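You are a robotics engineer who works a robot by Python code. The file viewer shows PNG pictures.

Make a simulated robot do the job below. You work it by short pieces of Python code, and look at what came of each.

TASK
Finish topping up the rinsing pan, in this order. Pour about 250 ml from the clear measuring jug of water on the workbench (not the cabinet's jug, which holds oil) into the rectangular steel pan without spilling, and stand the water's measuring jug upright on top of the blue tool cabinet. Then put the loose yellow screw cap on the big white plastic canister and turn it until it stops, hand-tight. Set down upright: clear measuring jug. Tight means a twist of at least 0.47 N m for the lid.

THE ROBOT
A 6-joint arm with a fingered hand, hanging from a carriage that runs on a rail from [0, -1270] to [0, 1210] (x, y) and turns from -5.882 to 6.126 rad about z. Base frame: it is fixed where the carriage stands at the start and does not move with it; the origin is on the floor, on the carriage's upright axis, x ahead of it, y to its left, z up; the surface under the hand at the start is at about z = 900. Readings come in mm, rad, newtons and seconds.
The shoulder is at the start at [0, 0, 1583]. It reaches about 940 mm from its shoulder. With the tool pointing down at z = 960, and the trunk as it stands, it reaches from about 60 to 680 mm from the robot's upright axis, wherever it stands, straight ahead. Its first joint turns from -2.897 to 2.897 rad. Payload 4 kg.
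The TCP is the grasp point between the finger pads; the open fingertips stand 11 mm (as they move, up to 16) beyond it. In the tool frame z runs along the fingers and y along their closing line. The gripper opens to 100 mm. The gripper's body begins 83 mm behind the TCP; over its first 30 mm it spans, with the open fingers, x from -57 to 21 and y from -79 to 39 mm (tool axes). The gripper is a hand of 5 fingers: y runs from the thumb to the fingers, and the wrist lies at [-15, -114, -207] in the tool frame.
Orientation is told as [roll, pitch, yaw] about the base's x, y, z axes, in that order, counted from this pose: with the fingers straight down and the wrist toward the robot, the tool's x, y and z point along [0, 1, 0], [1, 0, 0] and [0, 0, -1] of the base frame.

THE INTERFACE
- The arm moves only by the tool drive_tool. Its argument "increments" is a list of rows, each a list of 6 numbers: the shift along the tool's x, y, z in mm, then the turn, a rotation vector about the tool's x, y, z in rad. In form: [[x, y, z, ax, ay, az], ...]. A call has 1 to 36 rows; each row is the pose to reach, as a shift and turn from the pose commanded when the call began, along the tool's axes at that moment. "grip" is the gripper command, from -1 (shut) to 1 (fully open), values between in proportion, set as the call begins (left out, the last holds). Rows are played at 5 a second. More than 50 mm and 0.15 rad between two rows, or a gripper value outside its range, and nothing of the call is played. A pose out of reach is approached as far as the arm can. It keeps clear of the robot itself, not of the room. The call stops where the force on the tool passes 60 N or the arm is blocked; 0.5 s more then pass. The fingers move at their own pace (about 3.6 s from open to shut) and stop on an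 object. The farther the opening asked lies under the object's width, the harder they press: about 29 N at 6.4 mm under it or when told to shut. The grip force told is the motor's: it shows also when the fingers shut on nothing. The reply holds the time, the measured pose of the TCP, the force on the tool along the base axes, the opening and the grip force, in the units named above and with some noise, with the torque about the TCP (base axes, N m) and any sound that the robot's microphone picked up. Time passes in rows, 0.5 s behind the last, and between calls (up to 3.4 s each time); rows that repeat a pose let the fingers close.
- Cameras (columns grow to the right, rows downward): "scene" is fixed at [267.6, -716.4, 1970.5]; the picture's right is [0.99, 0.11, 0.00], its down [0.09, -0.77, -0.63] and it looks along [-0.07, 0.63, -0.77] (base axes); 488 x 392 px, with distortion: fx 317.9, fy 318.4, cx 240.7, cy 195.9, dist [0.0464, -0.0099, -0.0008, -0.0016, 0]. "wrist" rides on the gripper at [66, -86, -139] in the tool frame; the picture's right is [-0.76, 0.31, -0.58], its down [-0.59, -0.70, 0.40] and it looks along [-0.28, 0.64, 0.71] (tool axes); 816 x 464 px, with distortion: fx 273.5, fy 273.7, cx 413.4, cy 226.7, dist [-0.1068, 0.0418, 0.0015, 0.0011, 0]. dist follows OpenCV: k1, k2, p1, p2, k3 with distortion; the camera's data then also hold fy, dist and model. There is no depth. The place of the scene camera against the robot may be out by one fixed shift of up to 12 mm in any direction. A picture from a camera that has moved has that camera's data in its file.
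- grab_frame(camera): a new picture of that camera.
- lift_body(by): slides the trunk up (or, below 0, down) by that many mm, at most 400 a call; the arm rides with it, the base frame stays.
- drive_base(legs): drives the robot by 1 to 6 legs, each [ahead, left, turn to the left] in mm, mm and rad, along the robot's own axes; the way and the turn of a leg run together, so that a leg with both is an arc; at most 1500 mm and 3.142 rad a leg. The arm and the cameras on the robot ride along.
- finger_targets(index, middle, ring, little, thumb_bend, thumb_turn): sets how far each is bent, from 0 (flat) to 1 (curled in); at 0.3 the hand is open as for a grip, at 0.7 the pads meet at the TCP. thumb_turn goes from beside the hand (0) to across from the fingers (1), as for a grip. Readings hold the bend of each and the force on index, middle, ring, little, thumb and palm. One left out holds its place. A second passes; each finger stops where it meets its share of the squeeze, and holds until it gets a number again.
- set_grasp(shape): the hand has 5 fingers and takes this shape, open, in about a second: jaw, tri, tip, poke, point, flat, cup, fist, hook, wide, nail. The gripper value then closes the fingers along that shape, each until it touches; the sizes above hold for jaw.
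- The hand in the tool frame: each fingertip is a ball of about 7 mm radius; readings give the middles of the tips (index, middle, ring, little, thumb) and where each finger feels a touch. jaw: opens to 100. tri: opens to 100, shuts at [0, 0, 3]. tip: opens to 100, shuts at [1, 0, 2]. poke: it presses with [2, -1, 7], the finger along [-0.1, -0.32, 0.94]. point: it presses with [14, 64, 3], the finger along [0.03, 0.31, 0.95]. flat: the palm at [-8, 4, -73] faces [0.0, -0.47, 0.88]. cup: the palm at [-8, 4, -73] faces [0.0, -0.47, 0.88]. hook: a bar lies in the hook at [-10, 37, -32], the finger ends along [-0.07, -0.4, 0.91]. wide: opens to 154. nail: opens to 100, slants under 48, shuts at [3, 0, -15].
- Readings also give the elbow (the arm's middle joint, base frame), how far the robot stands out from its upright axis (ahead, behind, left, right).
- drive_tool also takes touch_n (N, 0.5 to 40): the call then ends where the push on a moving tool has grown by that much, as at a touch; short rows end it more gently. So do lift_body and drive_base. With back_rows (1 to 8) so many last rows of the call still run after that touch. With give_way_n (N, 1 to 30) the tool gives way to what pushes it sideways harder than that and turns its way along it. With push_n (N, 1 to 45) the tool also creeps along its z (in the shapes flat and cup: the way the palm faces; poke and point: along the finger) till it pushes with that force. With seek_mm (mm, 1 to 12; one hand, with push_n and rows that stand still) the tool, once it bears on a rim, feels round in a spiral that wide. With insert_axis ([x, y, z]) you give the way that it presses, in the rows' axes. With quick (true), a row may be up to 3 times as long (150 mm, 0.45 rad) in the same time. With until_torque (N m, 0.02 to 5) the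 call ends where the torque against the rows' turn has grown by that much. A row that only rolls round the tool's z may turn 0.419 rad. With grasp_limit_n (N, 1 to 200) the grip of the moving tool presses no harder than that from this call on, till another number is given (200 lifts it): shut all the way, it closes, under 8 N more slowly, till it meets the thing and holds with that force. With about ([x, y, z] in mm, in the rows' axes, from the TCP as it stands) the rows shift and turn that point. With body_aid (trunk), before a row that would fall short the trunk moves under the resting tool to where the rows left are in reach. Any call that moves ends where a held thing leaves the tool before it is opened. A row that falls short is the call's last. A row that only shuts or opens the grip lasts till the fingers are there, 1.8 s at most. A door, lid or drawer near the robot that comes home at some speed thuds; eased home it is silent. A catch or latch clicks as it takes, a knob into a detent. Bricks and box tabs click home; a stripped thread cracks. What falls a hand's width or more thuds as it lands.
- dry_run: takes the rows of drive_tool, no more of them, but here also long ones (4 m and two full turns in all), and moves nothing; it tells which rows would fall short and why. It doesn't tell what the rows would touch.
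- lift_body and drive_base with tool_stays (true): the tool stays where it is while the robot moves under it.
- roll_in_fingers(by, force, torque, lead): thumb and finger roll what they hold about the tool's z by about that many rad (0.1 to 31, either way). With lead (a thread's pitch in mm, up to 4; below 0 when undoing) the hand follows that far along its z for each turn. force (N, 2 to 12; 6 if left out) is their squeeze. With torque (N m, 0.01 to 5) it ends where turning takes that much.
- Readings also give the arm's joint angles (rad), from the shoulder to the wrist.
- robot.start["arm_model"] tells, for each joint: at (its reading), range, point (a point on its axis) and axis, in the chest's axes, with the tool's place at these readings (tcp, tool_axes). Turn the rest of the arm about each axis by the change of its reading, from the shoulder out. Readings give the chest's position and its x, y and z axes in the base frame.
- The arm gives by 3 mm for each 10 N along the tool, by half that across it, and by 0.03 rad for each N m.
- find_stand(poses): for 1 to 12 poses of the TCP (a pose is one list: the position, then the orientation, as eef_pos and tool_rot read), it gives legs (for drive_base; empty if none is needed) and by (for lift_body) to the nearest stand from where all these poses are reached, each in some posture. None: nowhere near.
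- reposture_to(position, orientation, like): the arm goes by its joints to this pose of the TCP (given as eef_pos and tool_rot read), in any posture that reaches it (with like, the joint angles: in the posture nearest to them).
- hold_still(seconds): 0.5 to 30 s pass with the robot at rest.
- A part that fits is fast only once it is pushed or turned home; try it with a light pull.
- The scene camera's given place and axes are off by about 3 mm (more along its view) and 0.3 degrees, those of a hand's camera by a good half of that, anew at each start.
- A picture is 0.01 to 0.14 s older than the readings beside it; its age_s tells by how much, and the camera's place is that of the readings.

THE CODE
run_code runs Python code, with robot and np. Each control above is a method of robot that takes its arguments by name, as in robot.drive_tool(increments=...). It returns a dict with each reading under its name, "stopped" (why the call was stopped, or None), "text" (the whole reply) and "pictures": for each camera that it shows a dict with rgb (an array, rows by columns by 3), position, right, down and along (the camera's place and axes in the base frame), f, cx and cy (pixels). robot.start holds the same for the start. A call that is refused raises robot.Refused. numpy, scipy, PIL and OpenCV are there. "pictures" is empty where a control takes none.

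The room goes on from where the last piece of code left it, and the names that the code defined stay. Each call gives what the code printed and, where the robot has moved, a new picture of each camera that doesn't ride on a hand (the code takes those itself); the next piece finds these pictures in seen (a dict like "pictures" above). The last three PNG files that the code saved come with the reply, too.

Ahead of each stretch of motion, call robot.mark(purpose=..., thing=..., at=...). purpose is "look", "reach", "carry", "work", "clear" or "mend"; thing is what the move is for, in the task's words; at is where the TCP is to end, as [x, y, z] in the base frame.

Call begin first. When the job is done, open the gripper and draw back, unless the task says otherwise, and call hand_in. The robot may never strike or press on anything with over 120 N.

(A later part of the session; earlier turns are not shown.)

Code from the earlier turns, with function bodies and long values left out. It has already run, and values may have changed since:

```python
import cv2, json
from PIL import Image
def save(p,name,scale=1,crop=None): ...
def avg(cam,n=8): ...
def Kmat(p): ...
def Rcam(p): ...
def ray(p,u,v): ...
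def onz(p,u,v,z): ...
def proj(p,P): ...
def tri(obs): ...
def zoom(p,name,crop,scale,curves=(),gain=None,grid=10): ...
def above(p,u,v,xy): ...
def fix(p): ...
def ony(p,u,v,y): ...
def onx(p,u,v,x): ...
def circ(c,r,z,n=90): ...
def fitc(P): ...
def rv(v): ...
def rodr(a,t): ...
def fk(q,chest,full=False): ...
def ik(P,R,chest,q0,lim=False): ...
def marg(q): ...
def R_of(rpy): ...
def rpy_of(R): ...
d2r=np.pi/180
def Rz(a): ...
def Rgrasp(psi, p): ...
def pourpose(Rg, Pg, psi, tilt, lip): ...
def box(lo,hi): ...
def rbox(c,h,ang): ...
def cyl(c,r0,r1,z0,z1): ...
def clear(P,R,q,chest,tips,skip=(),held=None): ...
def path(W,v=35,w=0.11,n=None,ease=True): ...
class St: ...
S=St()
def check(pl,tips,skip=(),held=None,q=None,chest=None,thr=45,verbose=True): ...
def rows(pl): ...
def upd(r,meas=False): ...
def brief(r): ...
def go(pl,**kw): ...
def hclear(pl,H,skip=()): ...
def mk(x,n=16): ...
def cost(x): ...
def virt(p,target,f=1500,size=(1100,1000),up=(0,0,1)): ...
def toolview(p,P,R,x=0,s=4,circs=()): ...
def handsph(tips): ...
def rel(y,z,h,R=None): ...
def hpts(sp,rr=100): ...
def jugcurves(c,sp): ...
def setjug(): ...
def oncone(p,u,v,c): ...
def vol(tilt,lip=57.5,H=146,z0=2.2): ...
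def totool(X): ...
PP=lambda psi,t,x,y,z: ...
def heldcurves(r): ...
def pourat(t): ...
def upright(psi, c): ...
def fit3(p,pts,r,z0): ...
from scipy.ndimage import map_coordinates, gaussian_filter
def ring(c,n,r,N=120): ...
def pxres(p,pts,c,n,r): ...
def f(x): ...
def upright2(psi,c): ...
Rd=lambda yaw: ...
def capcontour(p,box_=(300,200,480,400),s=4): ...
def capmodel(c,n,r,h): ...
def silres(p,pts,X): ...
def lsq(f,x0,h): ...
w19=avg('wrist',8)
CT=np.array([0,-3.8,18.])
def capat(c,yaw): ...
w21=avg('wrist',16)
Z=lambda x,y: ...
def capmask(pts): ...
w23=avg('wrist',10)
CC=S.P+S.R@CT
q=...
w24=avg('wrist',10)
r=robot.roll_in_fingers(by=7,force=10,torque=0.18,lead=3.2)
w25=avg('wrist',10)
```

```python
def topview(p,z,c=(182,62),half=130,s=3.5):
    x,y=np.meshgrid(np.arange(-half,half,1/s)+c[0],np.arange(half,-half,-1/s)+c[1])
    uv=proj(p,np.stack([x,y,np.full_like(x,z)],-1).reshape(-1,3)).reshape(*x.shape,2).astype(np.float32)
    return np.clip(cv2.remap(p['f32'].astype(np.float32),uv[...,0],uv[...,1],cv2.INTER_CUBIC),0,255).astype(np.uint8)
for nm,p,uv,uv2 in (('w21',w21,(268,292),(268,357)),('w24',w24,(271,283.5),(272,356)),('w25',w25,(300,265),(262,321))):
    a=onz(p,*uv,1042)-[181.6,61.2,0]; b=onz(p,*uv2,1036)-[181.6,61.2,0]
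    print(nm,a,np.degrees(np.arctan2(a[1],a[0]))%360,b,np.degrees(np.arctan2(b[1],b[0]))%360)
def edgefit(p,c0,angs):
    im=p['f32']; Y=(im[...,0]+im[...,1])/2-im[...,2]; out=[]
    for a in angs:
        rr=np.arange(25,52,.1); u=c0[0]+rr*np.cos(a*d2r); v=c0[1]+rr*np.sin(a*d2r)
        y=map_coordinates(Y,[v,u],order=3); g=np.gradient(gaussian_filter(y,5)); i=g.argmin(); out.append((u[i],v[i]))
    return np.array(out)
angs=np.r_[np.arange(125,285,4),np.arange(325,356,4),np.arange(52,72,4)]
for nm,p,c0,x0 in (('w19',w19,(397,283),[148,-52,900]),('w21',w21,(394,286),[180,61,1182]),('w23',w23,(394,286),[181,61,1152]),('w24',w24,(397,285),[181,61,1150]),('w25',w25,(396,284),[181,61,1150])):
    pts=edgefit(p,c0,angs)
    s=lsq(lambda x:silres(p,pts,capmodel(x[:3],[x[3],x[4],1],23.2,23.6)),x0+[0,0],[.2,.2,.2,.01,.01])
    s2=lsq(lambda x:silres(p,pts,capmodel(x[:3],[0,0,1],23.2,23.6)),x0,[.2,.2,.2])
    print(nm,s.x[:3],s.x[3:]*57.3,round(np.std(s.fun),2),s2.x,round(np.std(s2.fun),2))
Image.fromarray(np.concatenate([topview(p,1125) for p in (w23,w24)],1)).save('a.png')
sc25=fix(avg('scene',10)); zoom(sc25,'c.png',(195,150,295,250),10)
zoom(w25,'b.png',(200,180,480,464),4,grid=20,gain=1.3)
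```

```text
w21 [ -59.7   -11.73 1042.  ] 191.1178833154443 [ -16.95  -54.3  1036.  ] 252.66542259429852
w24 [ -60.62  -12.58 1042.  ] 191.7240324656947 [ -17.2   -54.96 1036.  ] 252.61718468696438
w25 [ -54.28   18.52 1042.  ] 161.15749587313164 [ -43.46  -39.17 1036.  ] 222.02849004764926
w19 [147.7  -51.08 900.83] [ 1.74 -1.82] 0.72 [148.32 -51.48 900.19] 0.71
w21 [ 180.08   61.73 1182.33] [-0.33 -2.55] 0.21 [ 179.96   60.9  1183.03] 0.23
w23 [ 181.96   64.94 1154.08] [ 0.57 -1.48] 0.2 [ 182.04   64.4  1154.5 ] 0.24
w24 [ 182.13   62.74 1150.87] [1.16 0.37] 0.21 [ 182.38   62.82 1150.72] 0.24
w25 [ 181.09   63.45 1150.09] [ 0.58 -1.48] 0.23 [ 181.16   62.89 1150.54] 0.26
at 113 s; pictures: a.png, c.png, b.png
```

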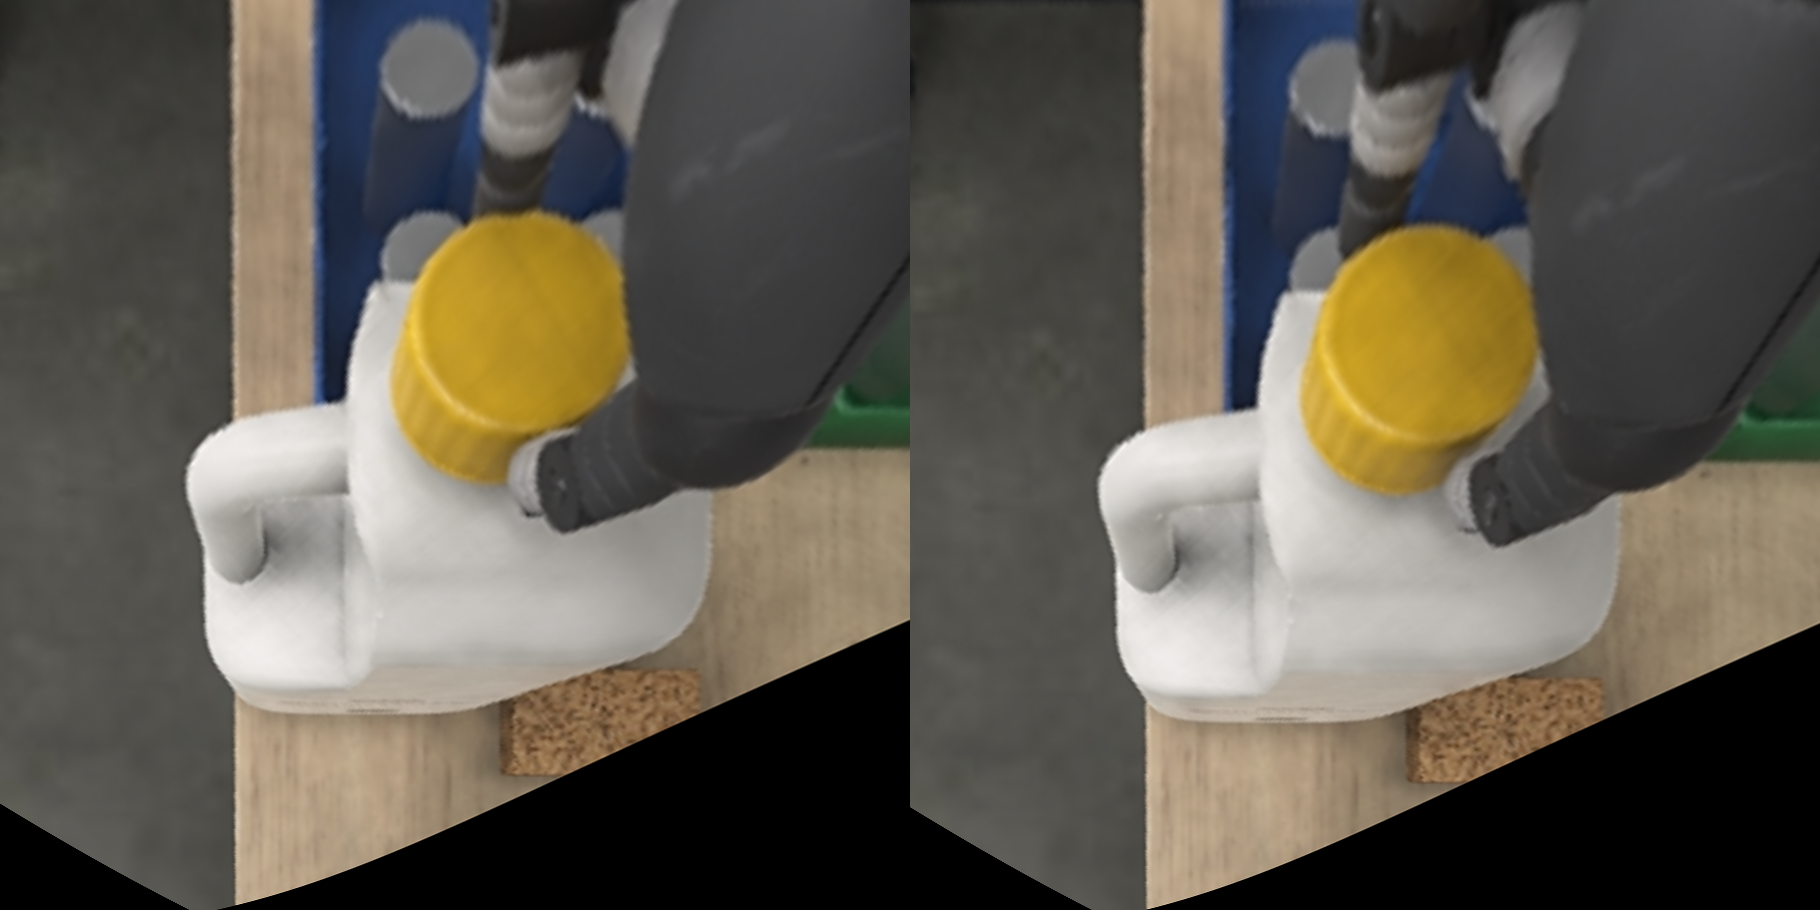

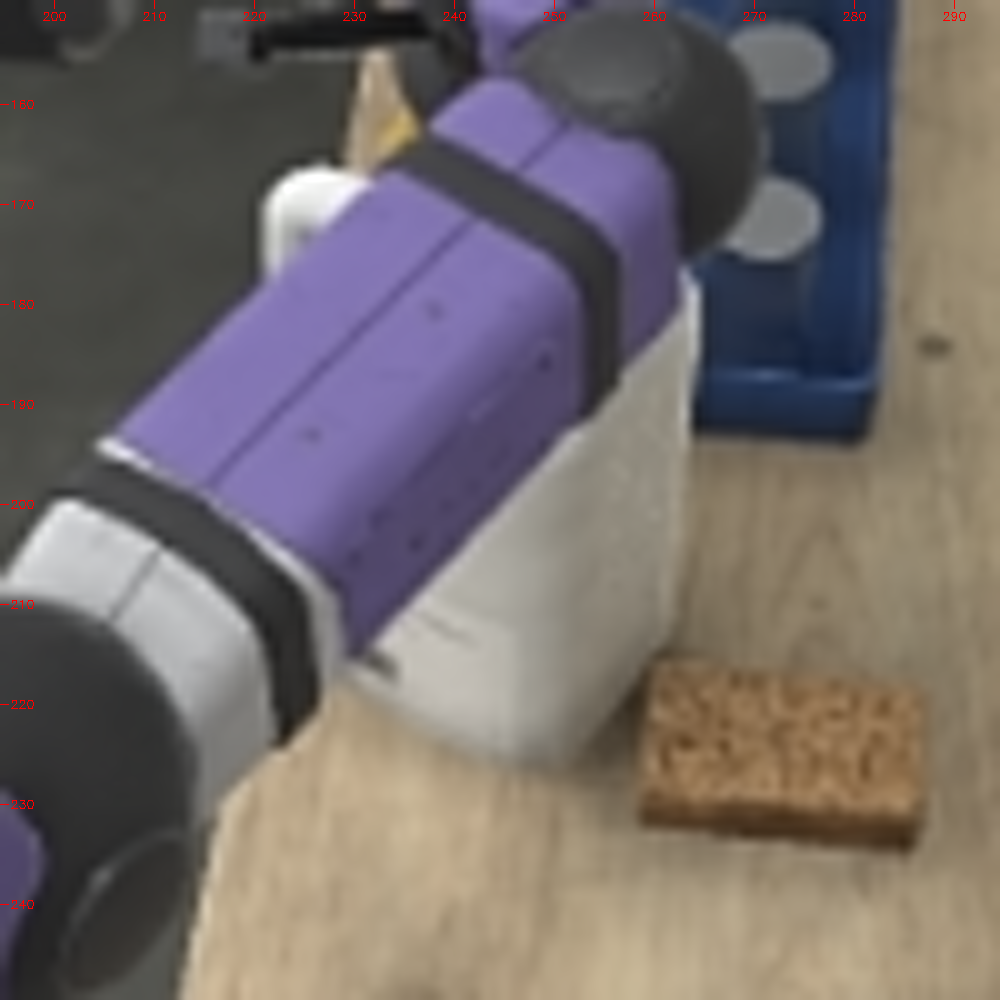

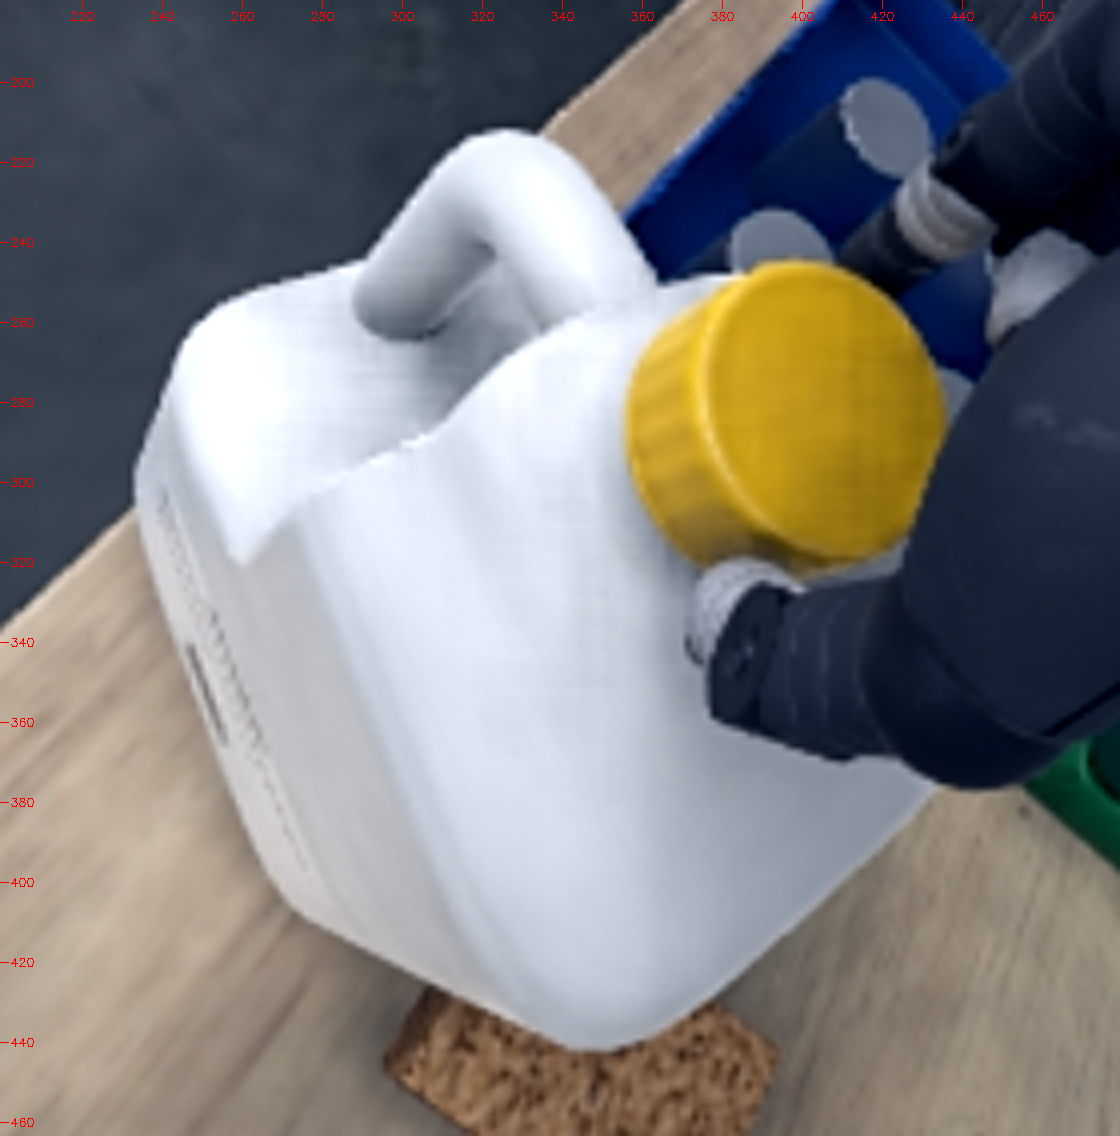

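```python
robot.mark(purpose='mend',thing='big white plastic canister, turned along with its cap',at=[183,68,1166])
CC=np.array([182.3,65.2,1149.]); CT=np.array([0,-3.,17.5])
P,R=capat(CC,88)
r=go(path([(S.P,S.R),(S.P+[0,0,15],Rd(97)),(P+[0,0,30],R)],v=12),grip=0.3); brief(r)
r=robot.set_grasp(shape='tri'); upd(r); print(r['fingertips'])
r=go(path([(S.P,S.R),(P,R)],v=10),grip=0.25); print(r['text'])
w26=avg('wrist',10); zoom(w26,'b.png',(200,180,480,464),4,grid=20)
```

```text
{'stopped': None, 't': 114.8, 'eef_pos': [182.8, 67.7, 1196.4], 'tool_rot': [0.002, 0.0, 1.538], 'force': [-0.5, -0.5, -0.1], 'torque': [0.02, -0.02, -0.02], 'width': 64.7, 'gripper_force': 0.0, 'finger forces': [0.0, 0.1, 0.0, 0.0, 0.1, 0.1], 'joint angles': [-1.061, 0.524, 0.0, 1.395, -0.867, -1.204, 0.449]}
[[8.3, 54.9, 0.1], [-8.6, 49.9, 3.8], [-24.3, -16.7, -40.7], [-32.9, -15.8, -48.6], [0.2, -58.1, 3.2]]
t: 117.2
eef_pos: [182.9, 68.5, 1166.8]
tool_rot: [0.001, -0.001, 1.539]
force: [-0.4, 0.4, -0.4]
torque: [0.01, -0.05, -0.03]
width: 62.3
gripper_force: 0.0
shape: tri
bend: [0.46, 0.46, 0.94, 0.96, 0.45, 1.0]
finger forces: [0.1, 0.0, 0.0, 0.0, 0.0, 0.0]
fingertips: [[8.8, 36.7, 3.6], [-9.2, 37.1, 3.9], [-24.3, -16.7, -40.7], [-32.9, -15.8, -48.6], [0.2, -36.3, 3.2]]
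joint angles: [-1.08, 0.483, 0.0, 1.354, -0.702, -1.15, 0.288]
elbow: [97.5, -340.3, 1330.7]
joints allow a turn about the tool's z of: [0.175, -0.873]
trunk travel left (down, up): [-592.0, 8.0]
robot x, y, heading: [0.4, -524.9, 0.007]
stands out: [313.0, 96.0, 657.0, 96.0]
chest position: [-0.0, -523.6, 1640.2]
chest axes: [[1.0, 0.0072, 0.0], [-0.0072, 1.0, 0.0], [0.0, 0.0, 1.0]]
at 117 s; pictures: scene, b.png
```

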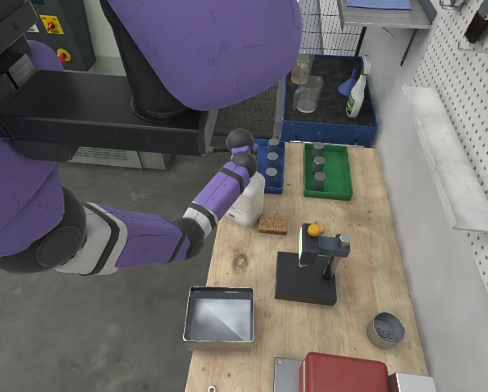

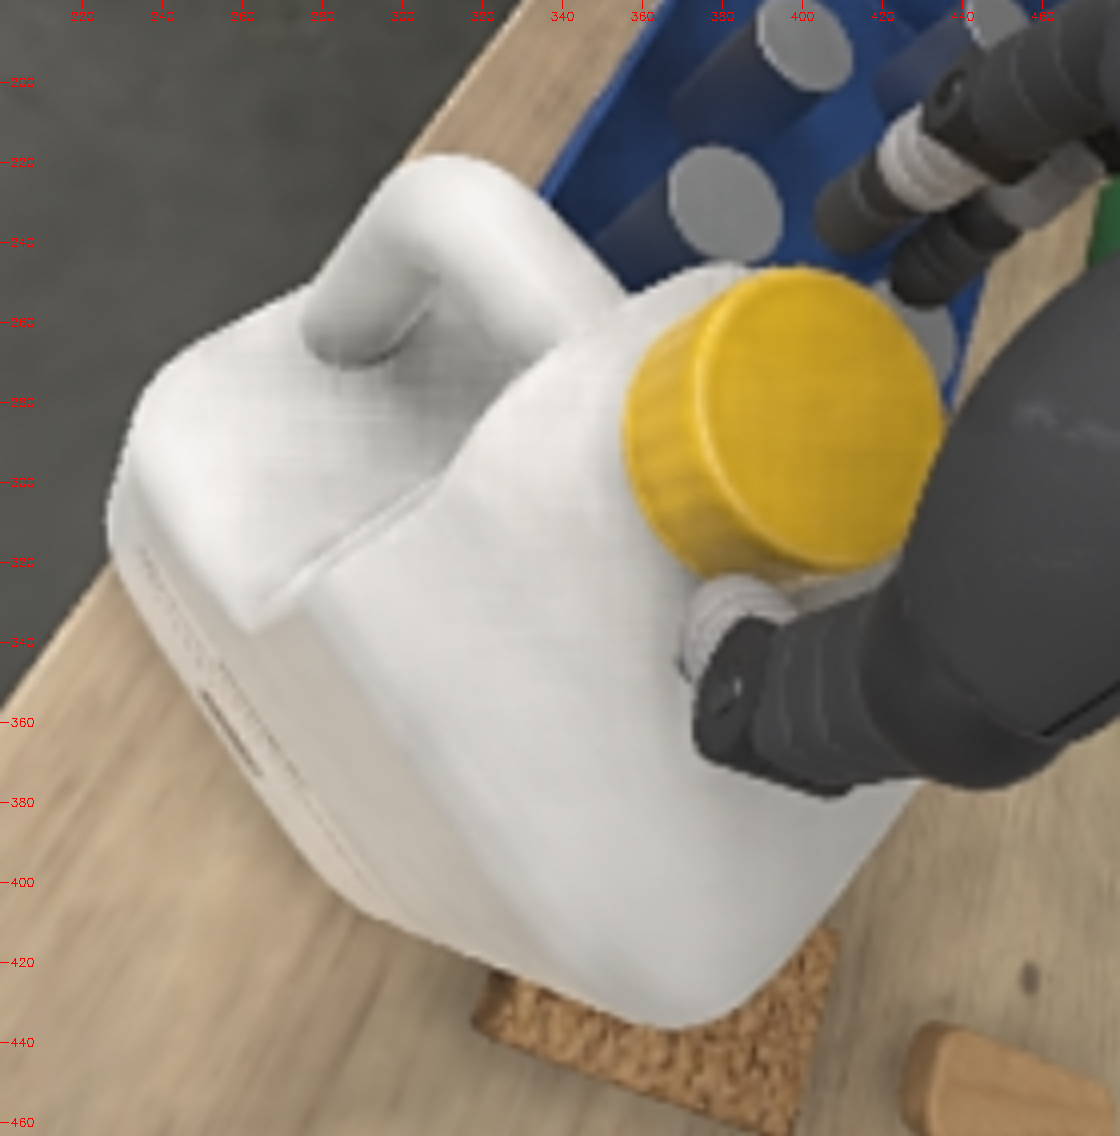

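```python
r=go([(S.P,S.R)]*6,grip=-1,grasp_limit_n=200); print(r['text'])
P=S.P.copy()
r=go([(P+[0,0,1],S.R)]+[(P+[0,0,2],S.R)]*4); print(r['text'])
w27=avg('wrist',10); zoom(w27,'b.png',(200,180,480,464),4,grid=20)
```

```text
t: 120.0
eef_pos: [183.3, 69.0, 1167.2]
tool_rot: [0.001, -0.001, 1.539]
force: [0.3, 1.1, 0.6]
mean force: [0.21, 0.59, 0.25]
torque: [-0.03, 0.02, 0.02]
width: 30.4
gripper_force: 20.1
shape: tri
bend: [0.57, 0.59, 1.0, 1.0, 0.55, 1.0]
finger forces: [13.0, 9.5, 0.0, 0.1, 21.4, 0.0]
fingertips: [[9.0, 22.3, 4.9], [-9.8, 20.8, 3.8], [-22.8, -20.3, -54.3], [-32.2, -17.3, -62.0], [0.2, -32.2, 3.4]]
touch: [[8.0, 19.4, 4.0], [-7.0, 17.1, 3.4], -, -, [0.8, -27.5, 2.5]]
joint angles: [-1.08, 0.483, 0.0, 1.353, -0.7, -1.152, 0.286]
elbow: [93.9, -343.7, 1328.7]
joints allow a turn about the tool's z of: [0.175, -0.873]
trunk travel left (down, up): [-592.0, 8.0]
robot x, y, heading: [0.4, -524.9, 0.007]
stands out: [313.0, 96.0, 648.0, 96.0]
chest position: [0.1, -523.5, 1640.2]
chest axes: [[1.0, 0.0072, 0.0002], [-0.0072, 1.0, 0.0002], [-0.0002, -0.0002, 1.0]]
t: 121.1
eef_pos: [183.6, 68.9, 1166.9]
tool_rot: [0.001, -0.001, 1.541]
force: [1.3, 2.4, -3.2]
mean force: [1.14, 2.4, -2.26]
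torque: [-0.02, -0.03, 0.0]
width: 29.6
gripper_force: 29.0
shape: tri
bend: [0.57, 0.59, 1.0, 1.0, 0.55, 1.0]
finger forces: [16.9, 16.8, 0.1, 0.0, 28.6, 0.0]
fingertips: [[8.4, 23.4, 3.8], [-7.7, 20.5, 3.2], [-23.0, -19.8, -55.6], [-32.1, -16.8, -63.5], [0.2, -32.2, 3.4]]
touch: [[7.4, 18.6, 2.5], [-6.9, 16.1, 4.0], -, -, [0.9, -26.9, 2.8]]
joint angles: [-1.08, 0.485, 0.0, 1.354, -0.705, -1.152, 0.29]
elbow: [95.2, -341.5, 1330.3]
joints allow a turn about the tool's z of: [0.175, -0.873]
trunk travel left (down, up): [-592.0, 8.0]
robot x, y, heading: [0.4, -524.9, 0.007]
stands out: [313.0, 96.0, 648.0, 96.0]
chest position: [-0.0, -523.5, 1640.1]
chest axes: [[1.0, 0.0073, 0.0001], [-0.0073, 1.0, 0.0002], [-0.0001, -0.0002, 1.0]]
at 121 s; pictures: scene, b.png
```

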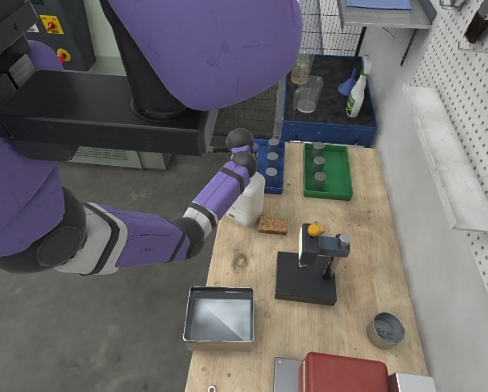

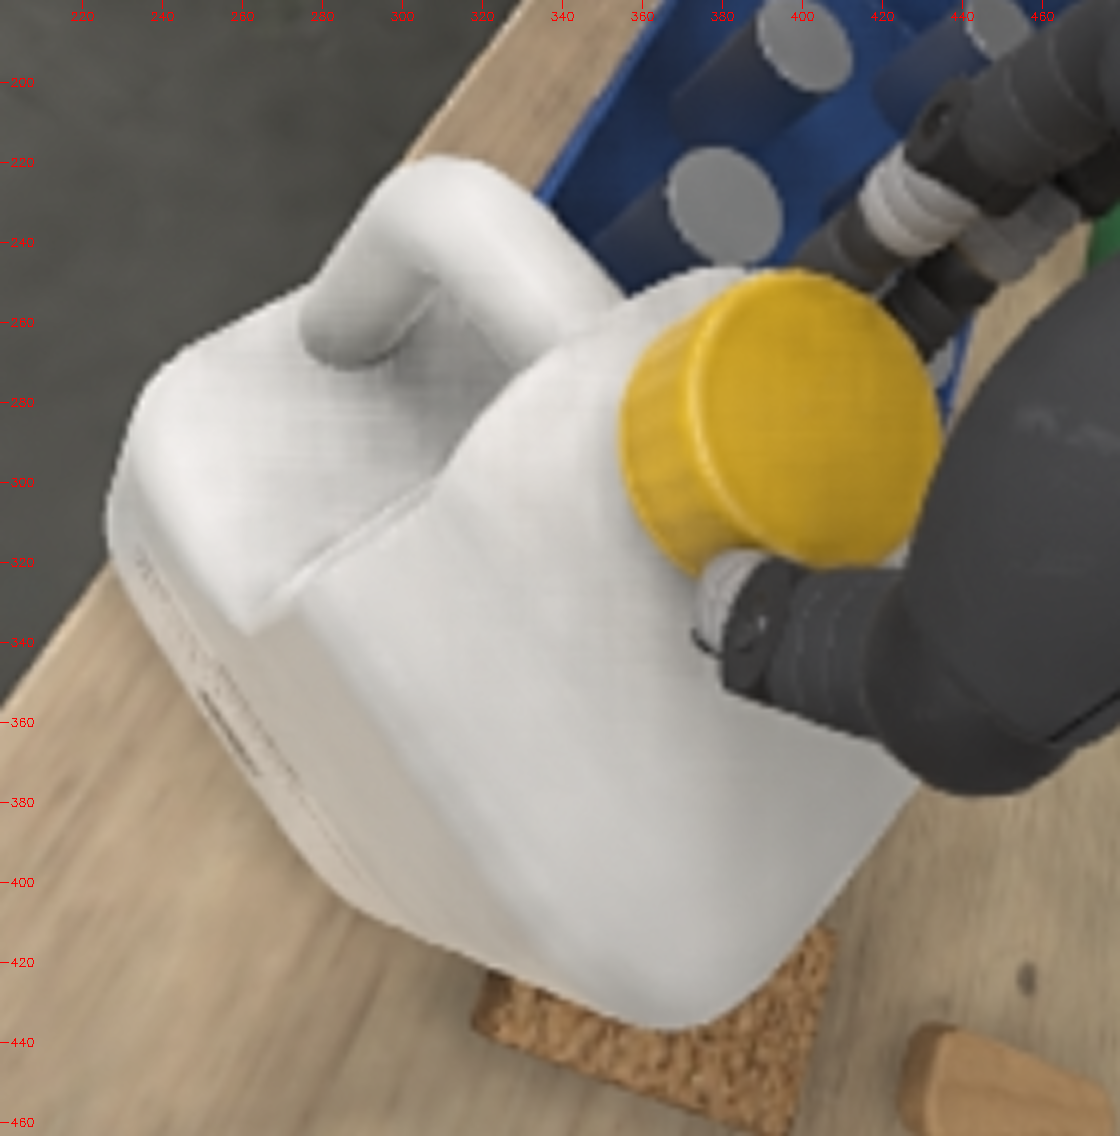

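```python
CT=np.array([0,-4.8,17.5]); P=S.P+[.4,1.6,0]
r=go([(P+[0,0,d],S.R) for d in (1.5,3,4.5,6,6,6,6)]); print(r['text'])
w27=avg('wrist',10); zoom(w27,'b.png',(200,180,480,464),4,grid=20)
```

```text
t: 122.6
eef_pos: [184.7, 67.2, 1168.3]
tool_rot: [0.001, 0.001, 1.539]
force: [0.3, 0.6, -15.5]
mean force: [-0.11, 0.84, -14.76]
torque: [0.03, -0.03, -0.02]
width: 28.7
gripper_force: 29.1
shape: tri
bend: [0.57, 0.59, 1.0, 1.0, 0.55, 1.0]
finger forces: [15.9, 14.4, 0.0, 0.1, 27.4, 0.0]
fingertips: [[8.4, 23.4, 3.8], [-7.7, 20.5, 3.2], [-23.0, -19.8, -55.6], [-32.1, -16.8, -63.5], [0.2, -32.2, 3.4]]
touch: [[6.6, 18.2, 3.0], [-6.8, 17.2, 3.8], -, -, [0.7, -27.3, 3.2]]
joint angles: [-1.079, 0.489, 0.0, 1.354, -0.712, -1.155, 0.297]
elbow: [96.0, -337.6, 1328.7]
joints allow a turn about the tool's z of: [0.175, -0.873]
trunk travel left (down, up): [-592.0, 8.0]
robot x, y, heading: [0.4, -524.9, 0.007]
stands out: [313.0, 96.0, 647.0, 97.0]
chest position: [-0.2, -524.2, 1640.1]
chest axes: [[1.0, 0.0072, -0.0003], [-0.0072, 1.0, -0.0009], [0.0003, 0.0009, 1.0]]
at 123 s; pictures: scene, b.png
```

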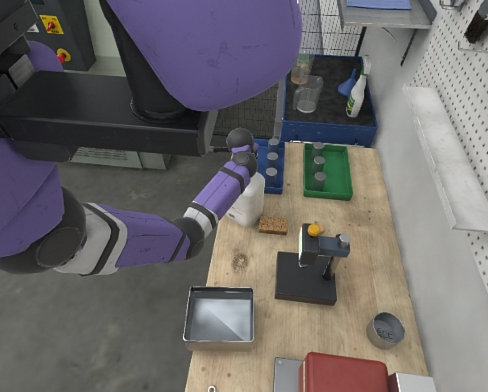

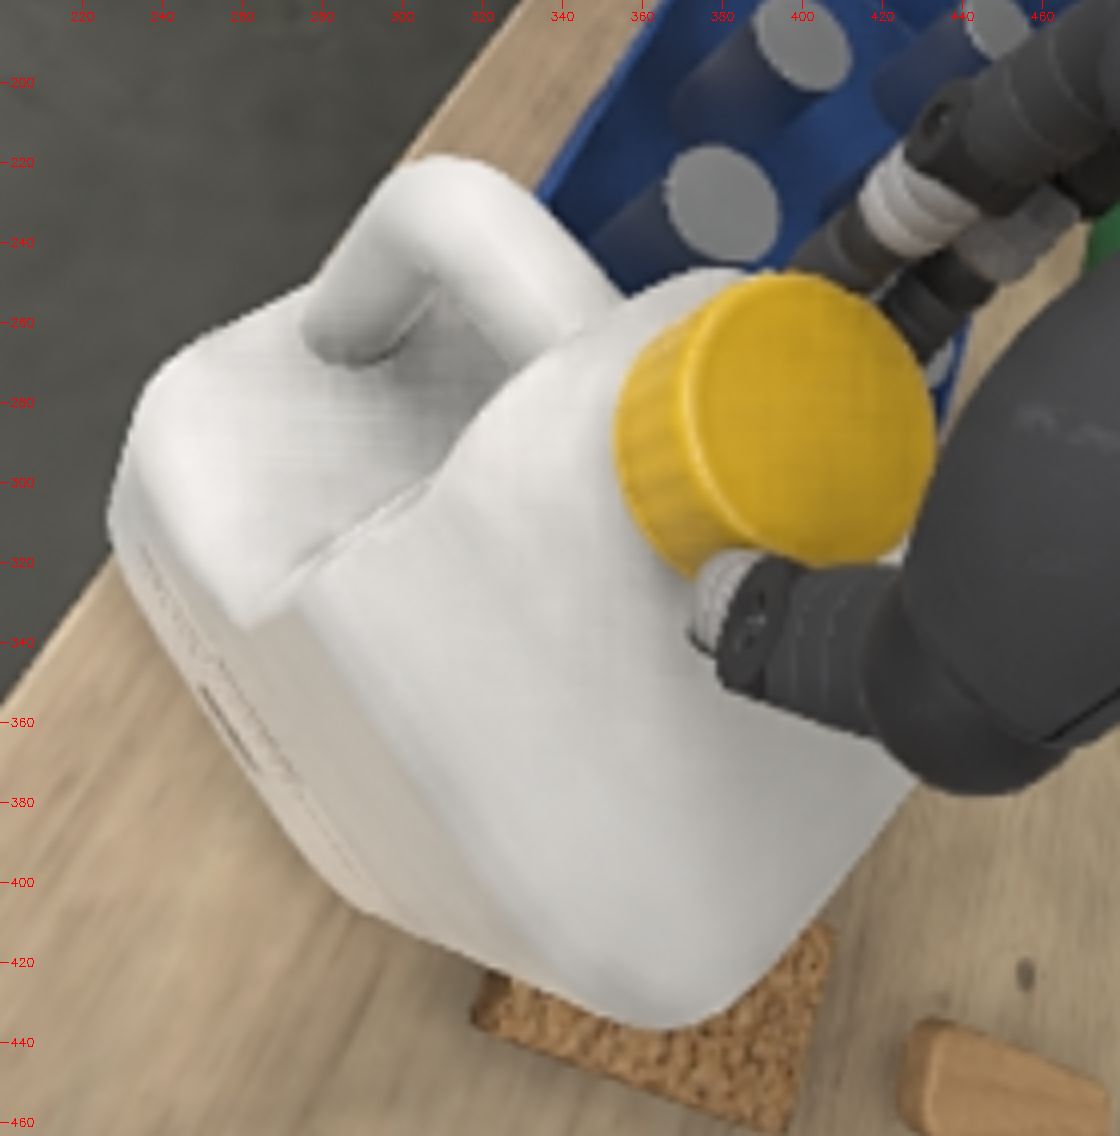

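```python
def turnrows(angs):
    c=S.P+S.R@CT; return [(c-Rz(a)@S.R@CT,Rz(a)@S.R) for a in angs]
pl=turnrows([1.5,4.5,8.5,12.5,16.5,20.5,24.5,28,30.5,32])
check(pl,np.array(r['fingertips']),skip=('cantop','can'))
r=go(pl); print(r['text'])
w28=avg('wrist',10); zoom(w28,'b.png',(180,180,480,464),4,grid=20); sc28=fix(avg('scene',10)); zoom(sc28,'c.png',(195,150,295,250),10)
Image.fromarray(np.concatenate([topview(p,1125) for p in (w24,w28)],1)).save('a.png')
```

```text
rows 10 joint margin 0.22 max dq 0.09 q end [-0.98  0.74  0.92 -1.24 -0.96  0.15] {}
t: 125.0
eef_pos: [180.0, 67.8, 1168.6]
tool_rot: [0.002, 0.004, 2.096]
force: [-0.6, 0.4, -17.0]
torque: [0.0, -0.05, 0.03]
width: 28.5
gripper_force: 29.2
shape: tri
bend: [0.57, 0.59, 1.0, 1.0, 0.55, 0.99]
finger forces: [15.8, 13.9, 0.0, 0.0, 27.4, 0.0]
fingertips: [[8.4, 23.4, 3.8], [-7.7, 20.5, 3.2], [-23.0, -19.8, -55.6], [-32.1, -16.8, -63.5], [1.8, -32.2, 3.3]]
touch: [[7.2, 18.7, 2.4], [-6.3, 16.9, 4.4], -, -, [3.1, -27.8, 2.6]]
joint angles: [-0.97, 0.742, 0.0, 0.911, -1.223, -0.96, 0.131]
elbow: [158.1, -294.1, 1391.7]
joints allow a turn about the tool's z of: [0.698, -0.349]
trunk travel left (down, up): [-592.0, 8.0]
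robot x, y, heading: [0.4, -524.9, 0.007]
stands out: [353.0, 99.0, 648.0, 101.0]
chest position: [-0.5, -526.1, 1638.8]
chest axes: [[1.0, 0.0073, -0.0005], [-0.0073, 1.0, -0.0011], [0.0005, 0.0011, 1.0]]
at 125 s; pictures: scene, b.png, c.png, a.png
```

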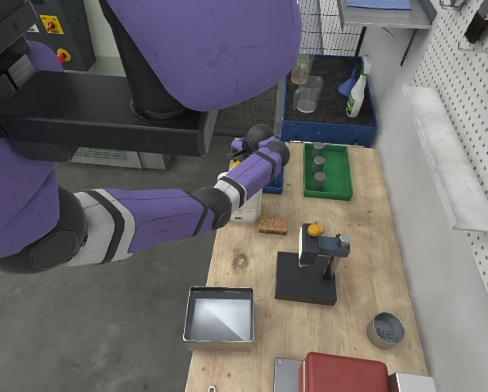

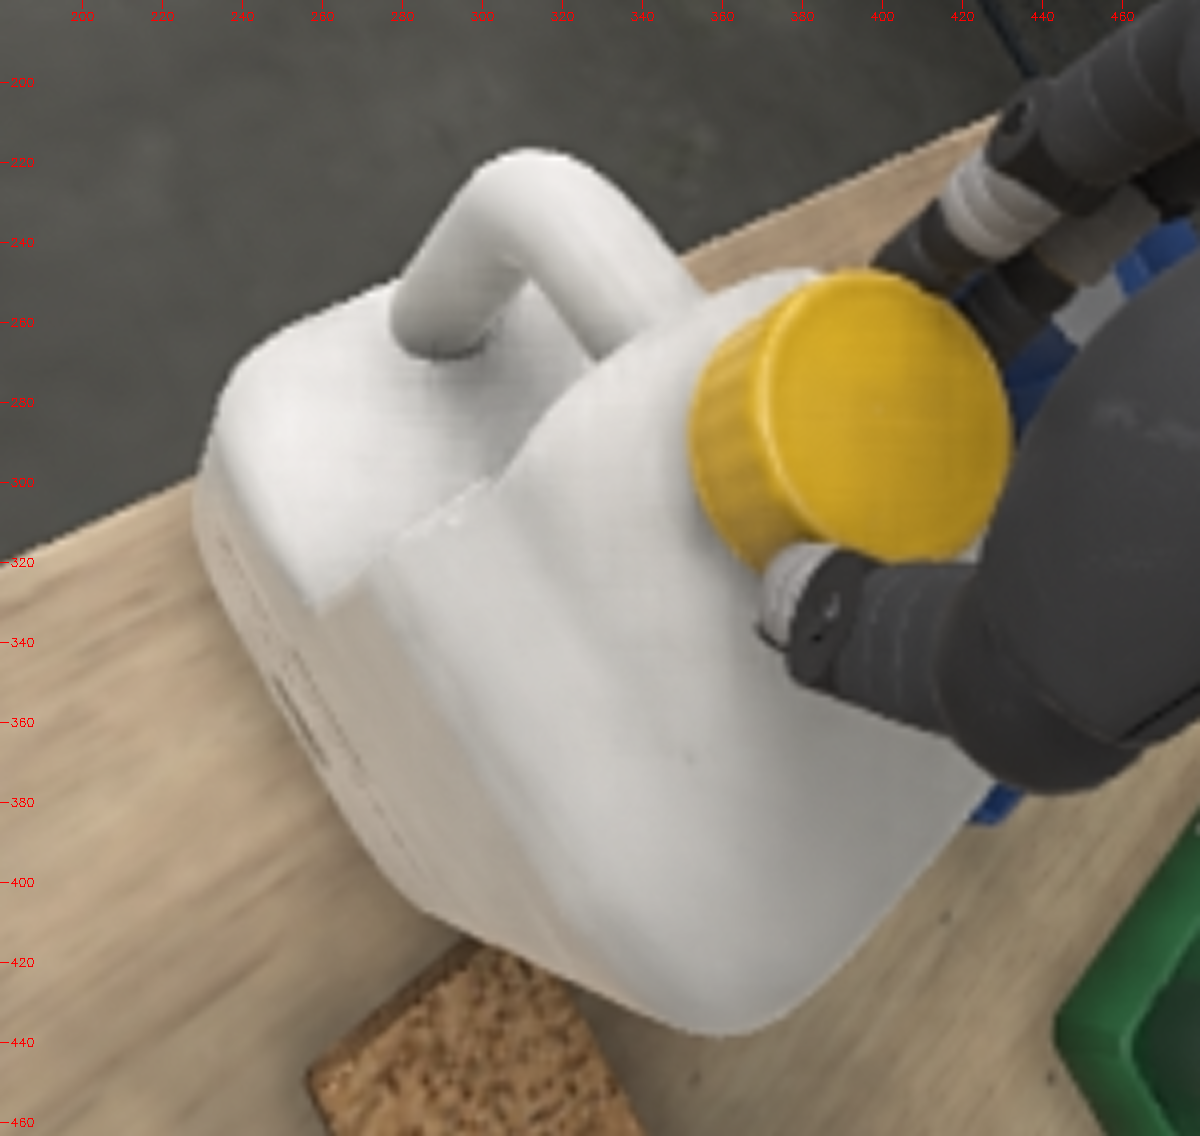

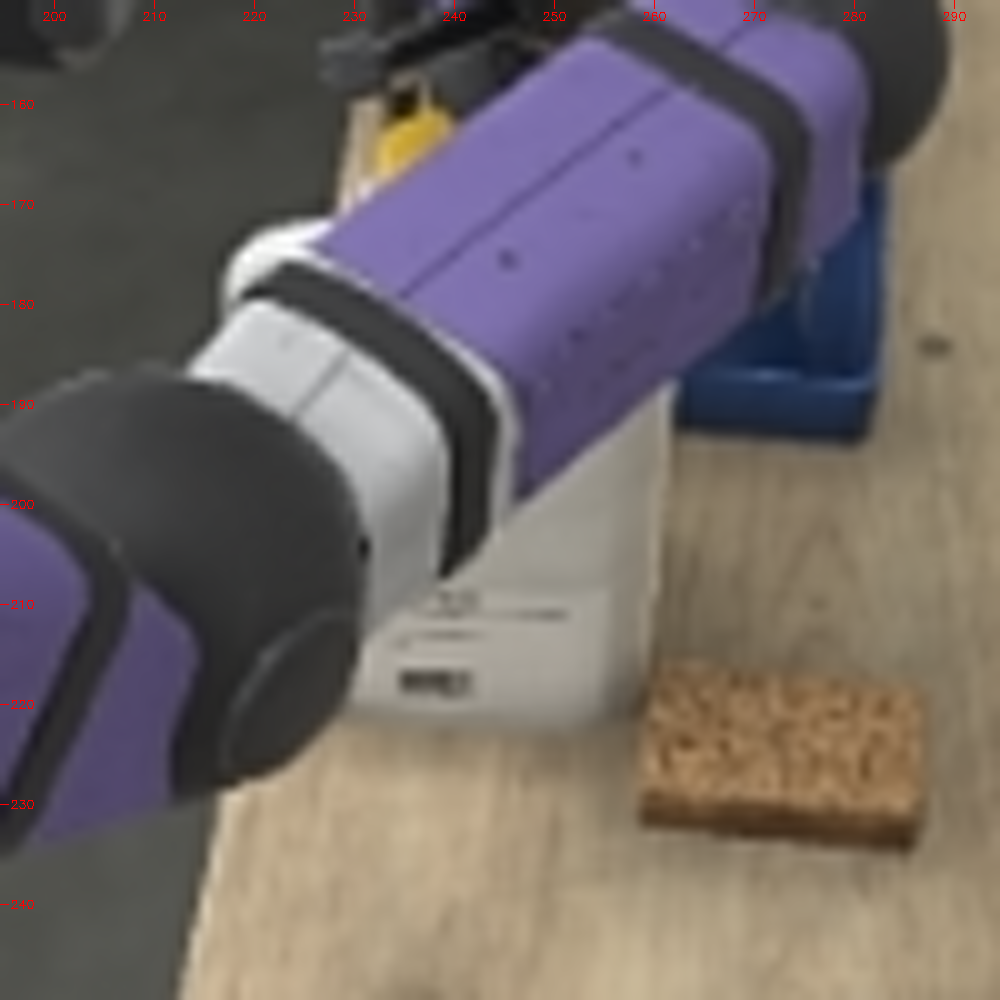

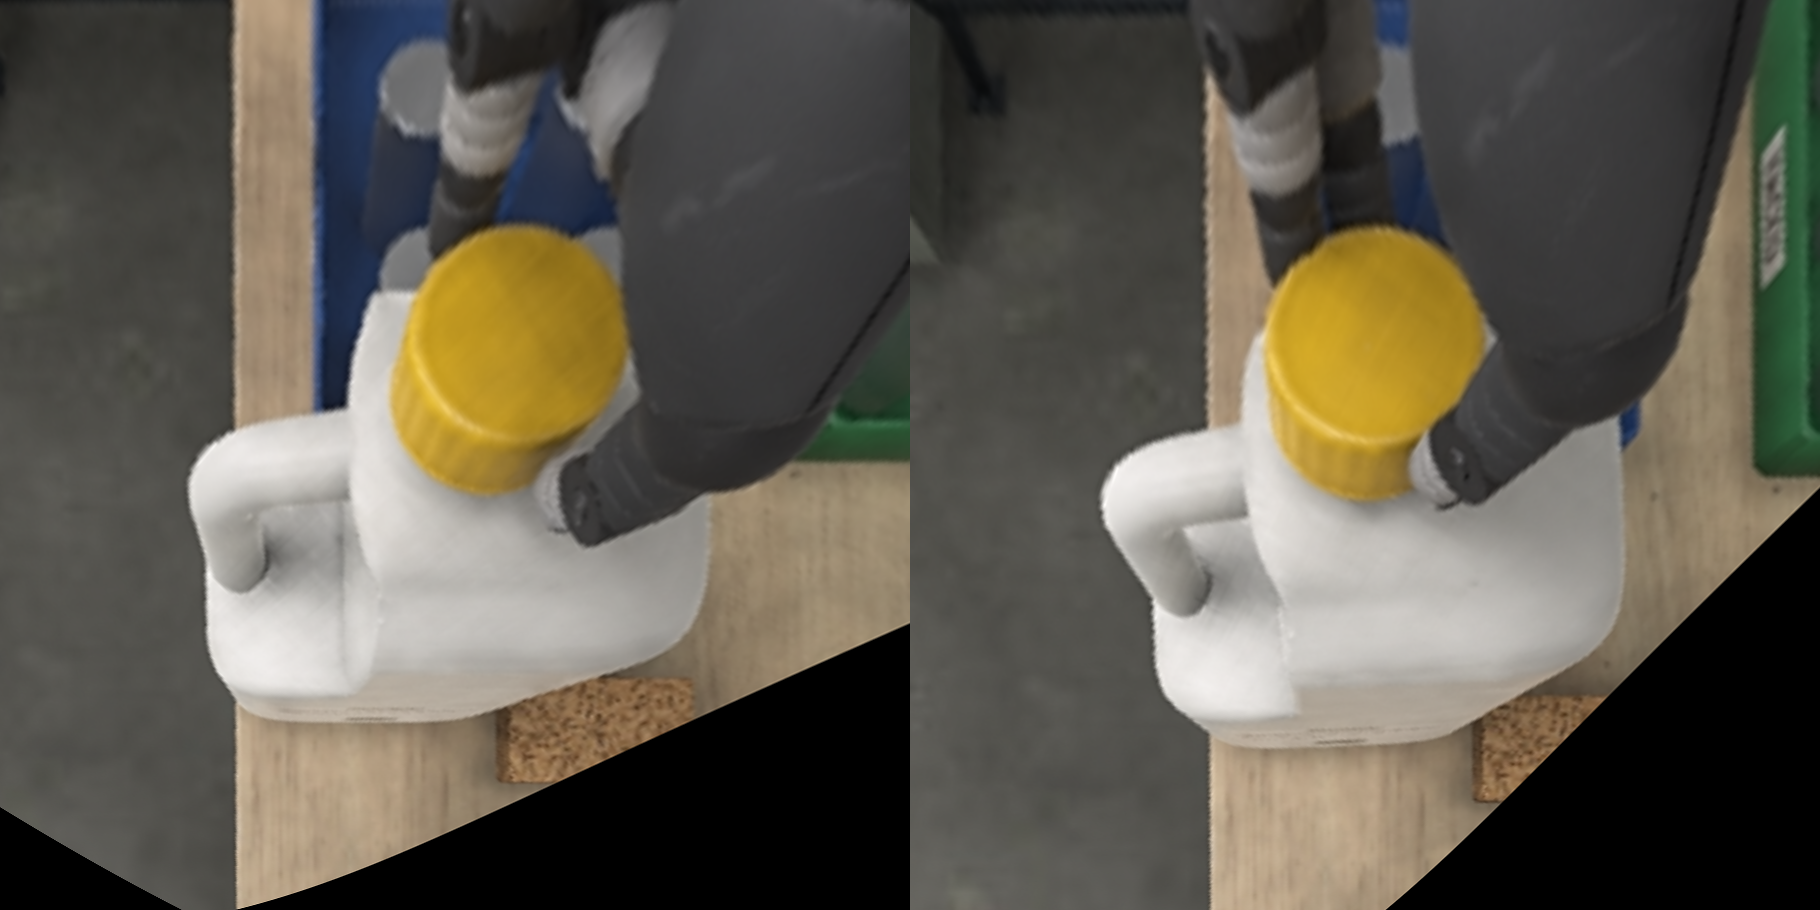

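```python
robot.mark(purpose='work',thing='yellow screw cap',at=[182,69,1166])
P=S.P.copy()
r=go([(P-[0,0,d],S.R) for d in (2,5,8,10.5,12.5)]); brief(r)
r=go(turnrows(-np.r_[0,0,np.arange(1,21)*1.4]),push_n=14,until_torque=0.62); upd(r,meas=True); print(r['text'])
w29=avg('wrist',6); zoom(w29,'b.png',(180,180,480,464),4,grid=20); sc29=fix(avg('scene',6)); zoom(sc29,'c.png',(195,150,295,250),10)
Image.fromarray(np.concatenate([topview(p,1125) for p in (w28,w29)],1)).save('a.png')
```

```text
{'stopped': None, 't': 126.4, 'eef_pos': [179.9, 70.8, 1166.2], 'tool_rot': [-0.003, 0.002, 2.096], 'force': [-3.5, -4.3, 5.3], 'torque': [-0.18, -0.05, 0.01], 'width': 28.7, 'gripper_force': 29.0, 'finger forces': [16.8, 13.7, 0.0, 0.1, 29.8, 0.0], 'joint angles': [-0.974, 0.742, 0.0, 0.901, -1.203, -0.955, 0.106]}
t: 132.5
eef_pos: [186.7, 74.8, 1164.9]
tool_rot: [-0.003, -0.004, 1.62]
force: [3.5, -4.0, 13.5]
torque: [-0.34, 0.04, 0.38]
width: 28.6
gripper_force: 29.2
shape: tri
bend: [0.56, 0.63, 1.0, 1.0, 0.55, 0.97]
finger forces: [17.3, 8.4, 0.0, 0.1, 32.6, 0.0]
fingertips: [[5.2, 23.1, 4.0], [-8.3, 17.1, 2.5], [-23.0, -19.8, -55.6], [-32.1, -16.8, -63.5], [5.8, -31.6, 3.1]]
touch: [[6.3, 19.8, 2.6], [-7.2, 13.4, 2.0], -, -, [7.1, -26.7, 3.2]]
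joint angles: [-1.054, 0.525, 0.0, 1.278, -0.794, -1.105, 0.276]
elbow: [108.7, -334.5, 1337.9]
joints allow a turn about the tool's z of: [0.175, -0.698]
trunk travel left (down, up): [-592.0, 8.0]
robot x, y, heading: [0.4, -524.9, 0.007]
stands out: [313.0, 96.0, 652.0, 97.0]
chest position: [0.5, -525.2, 1639.0]
chest axes: [[1.0, 0.0071, 0.0007], [-0.0071, 1.0, 0.0003], [-0.0007, -0.0003, 1.0]]
at 132 s; pictures: scene, b.png, c.png, a.png
```

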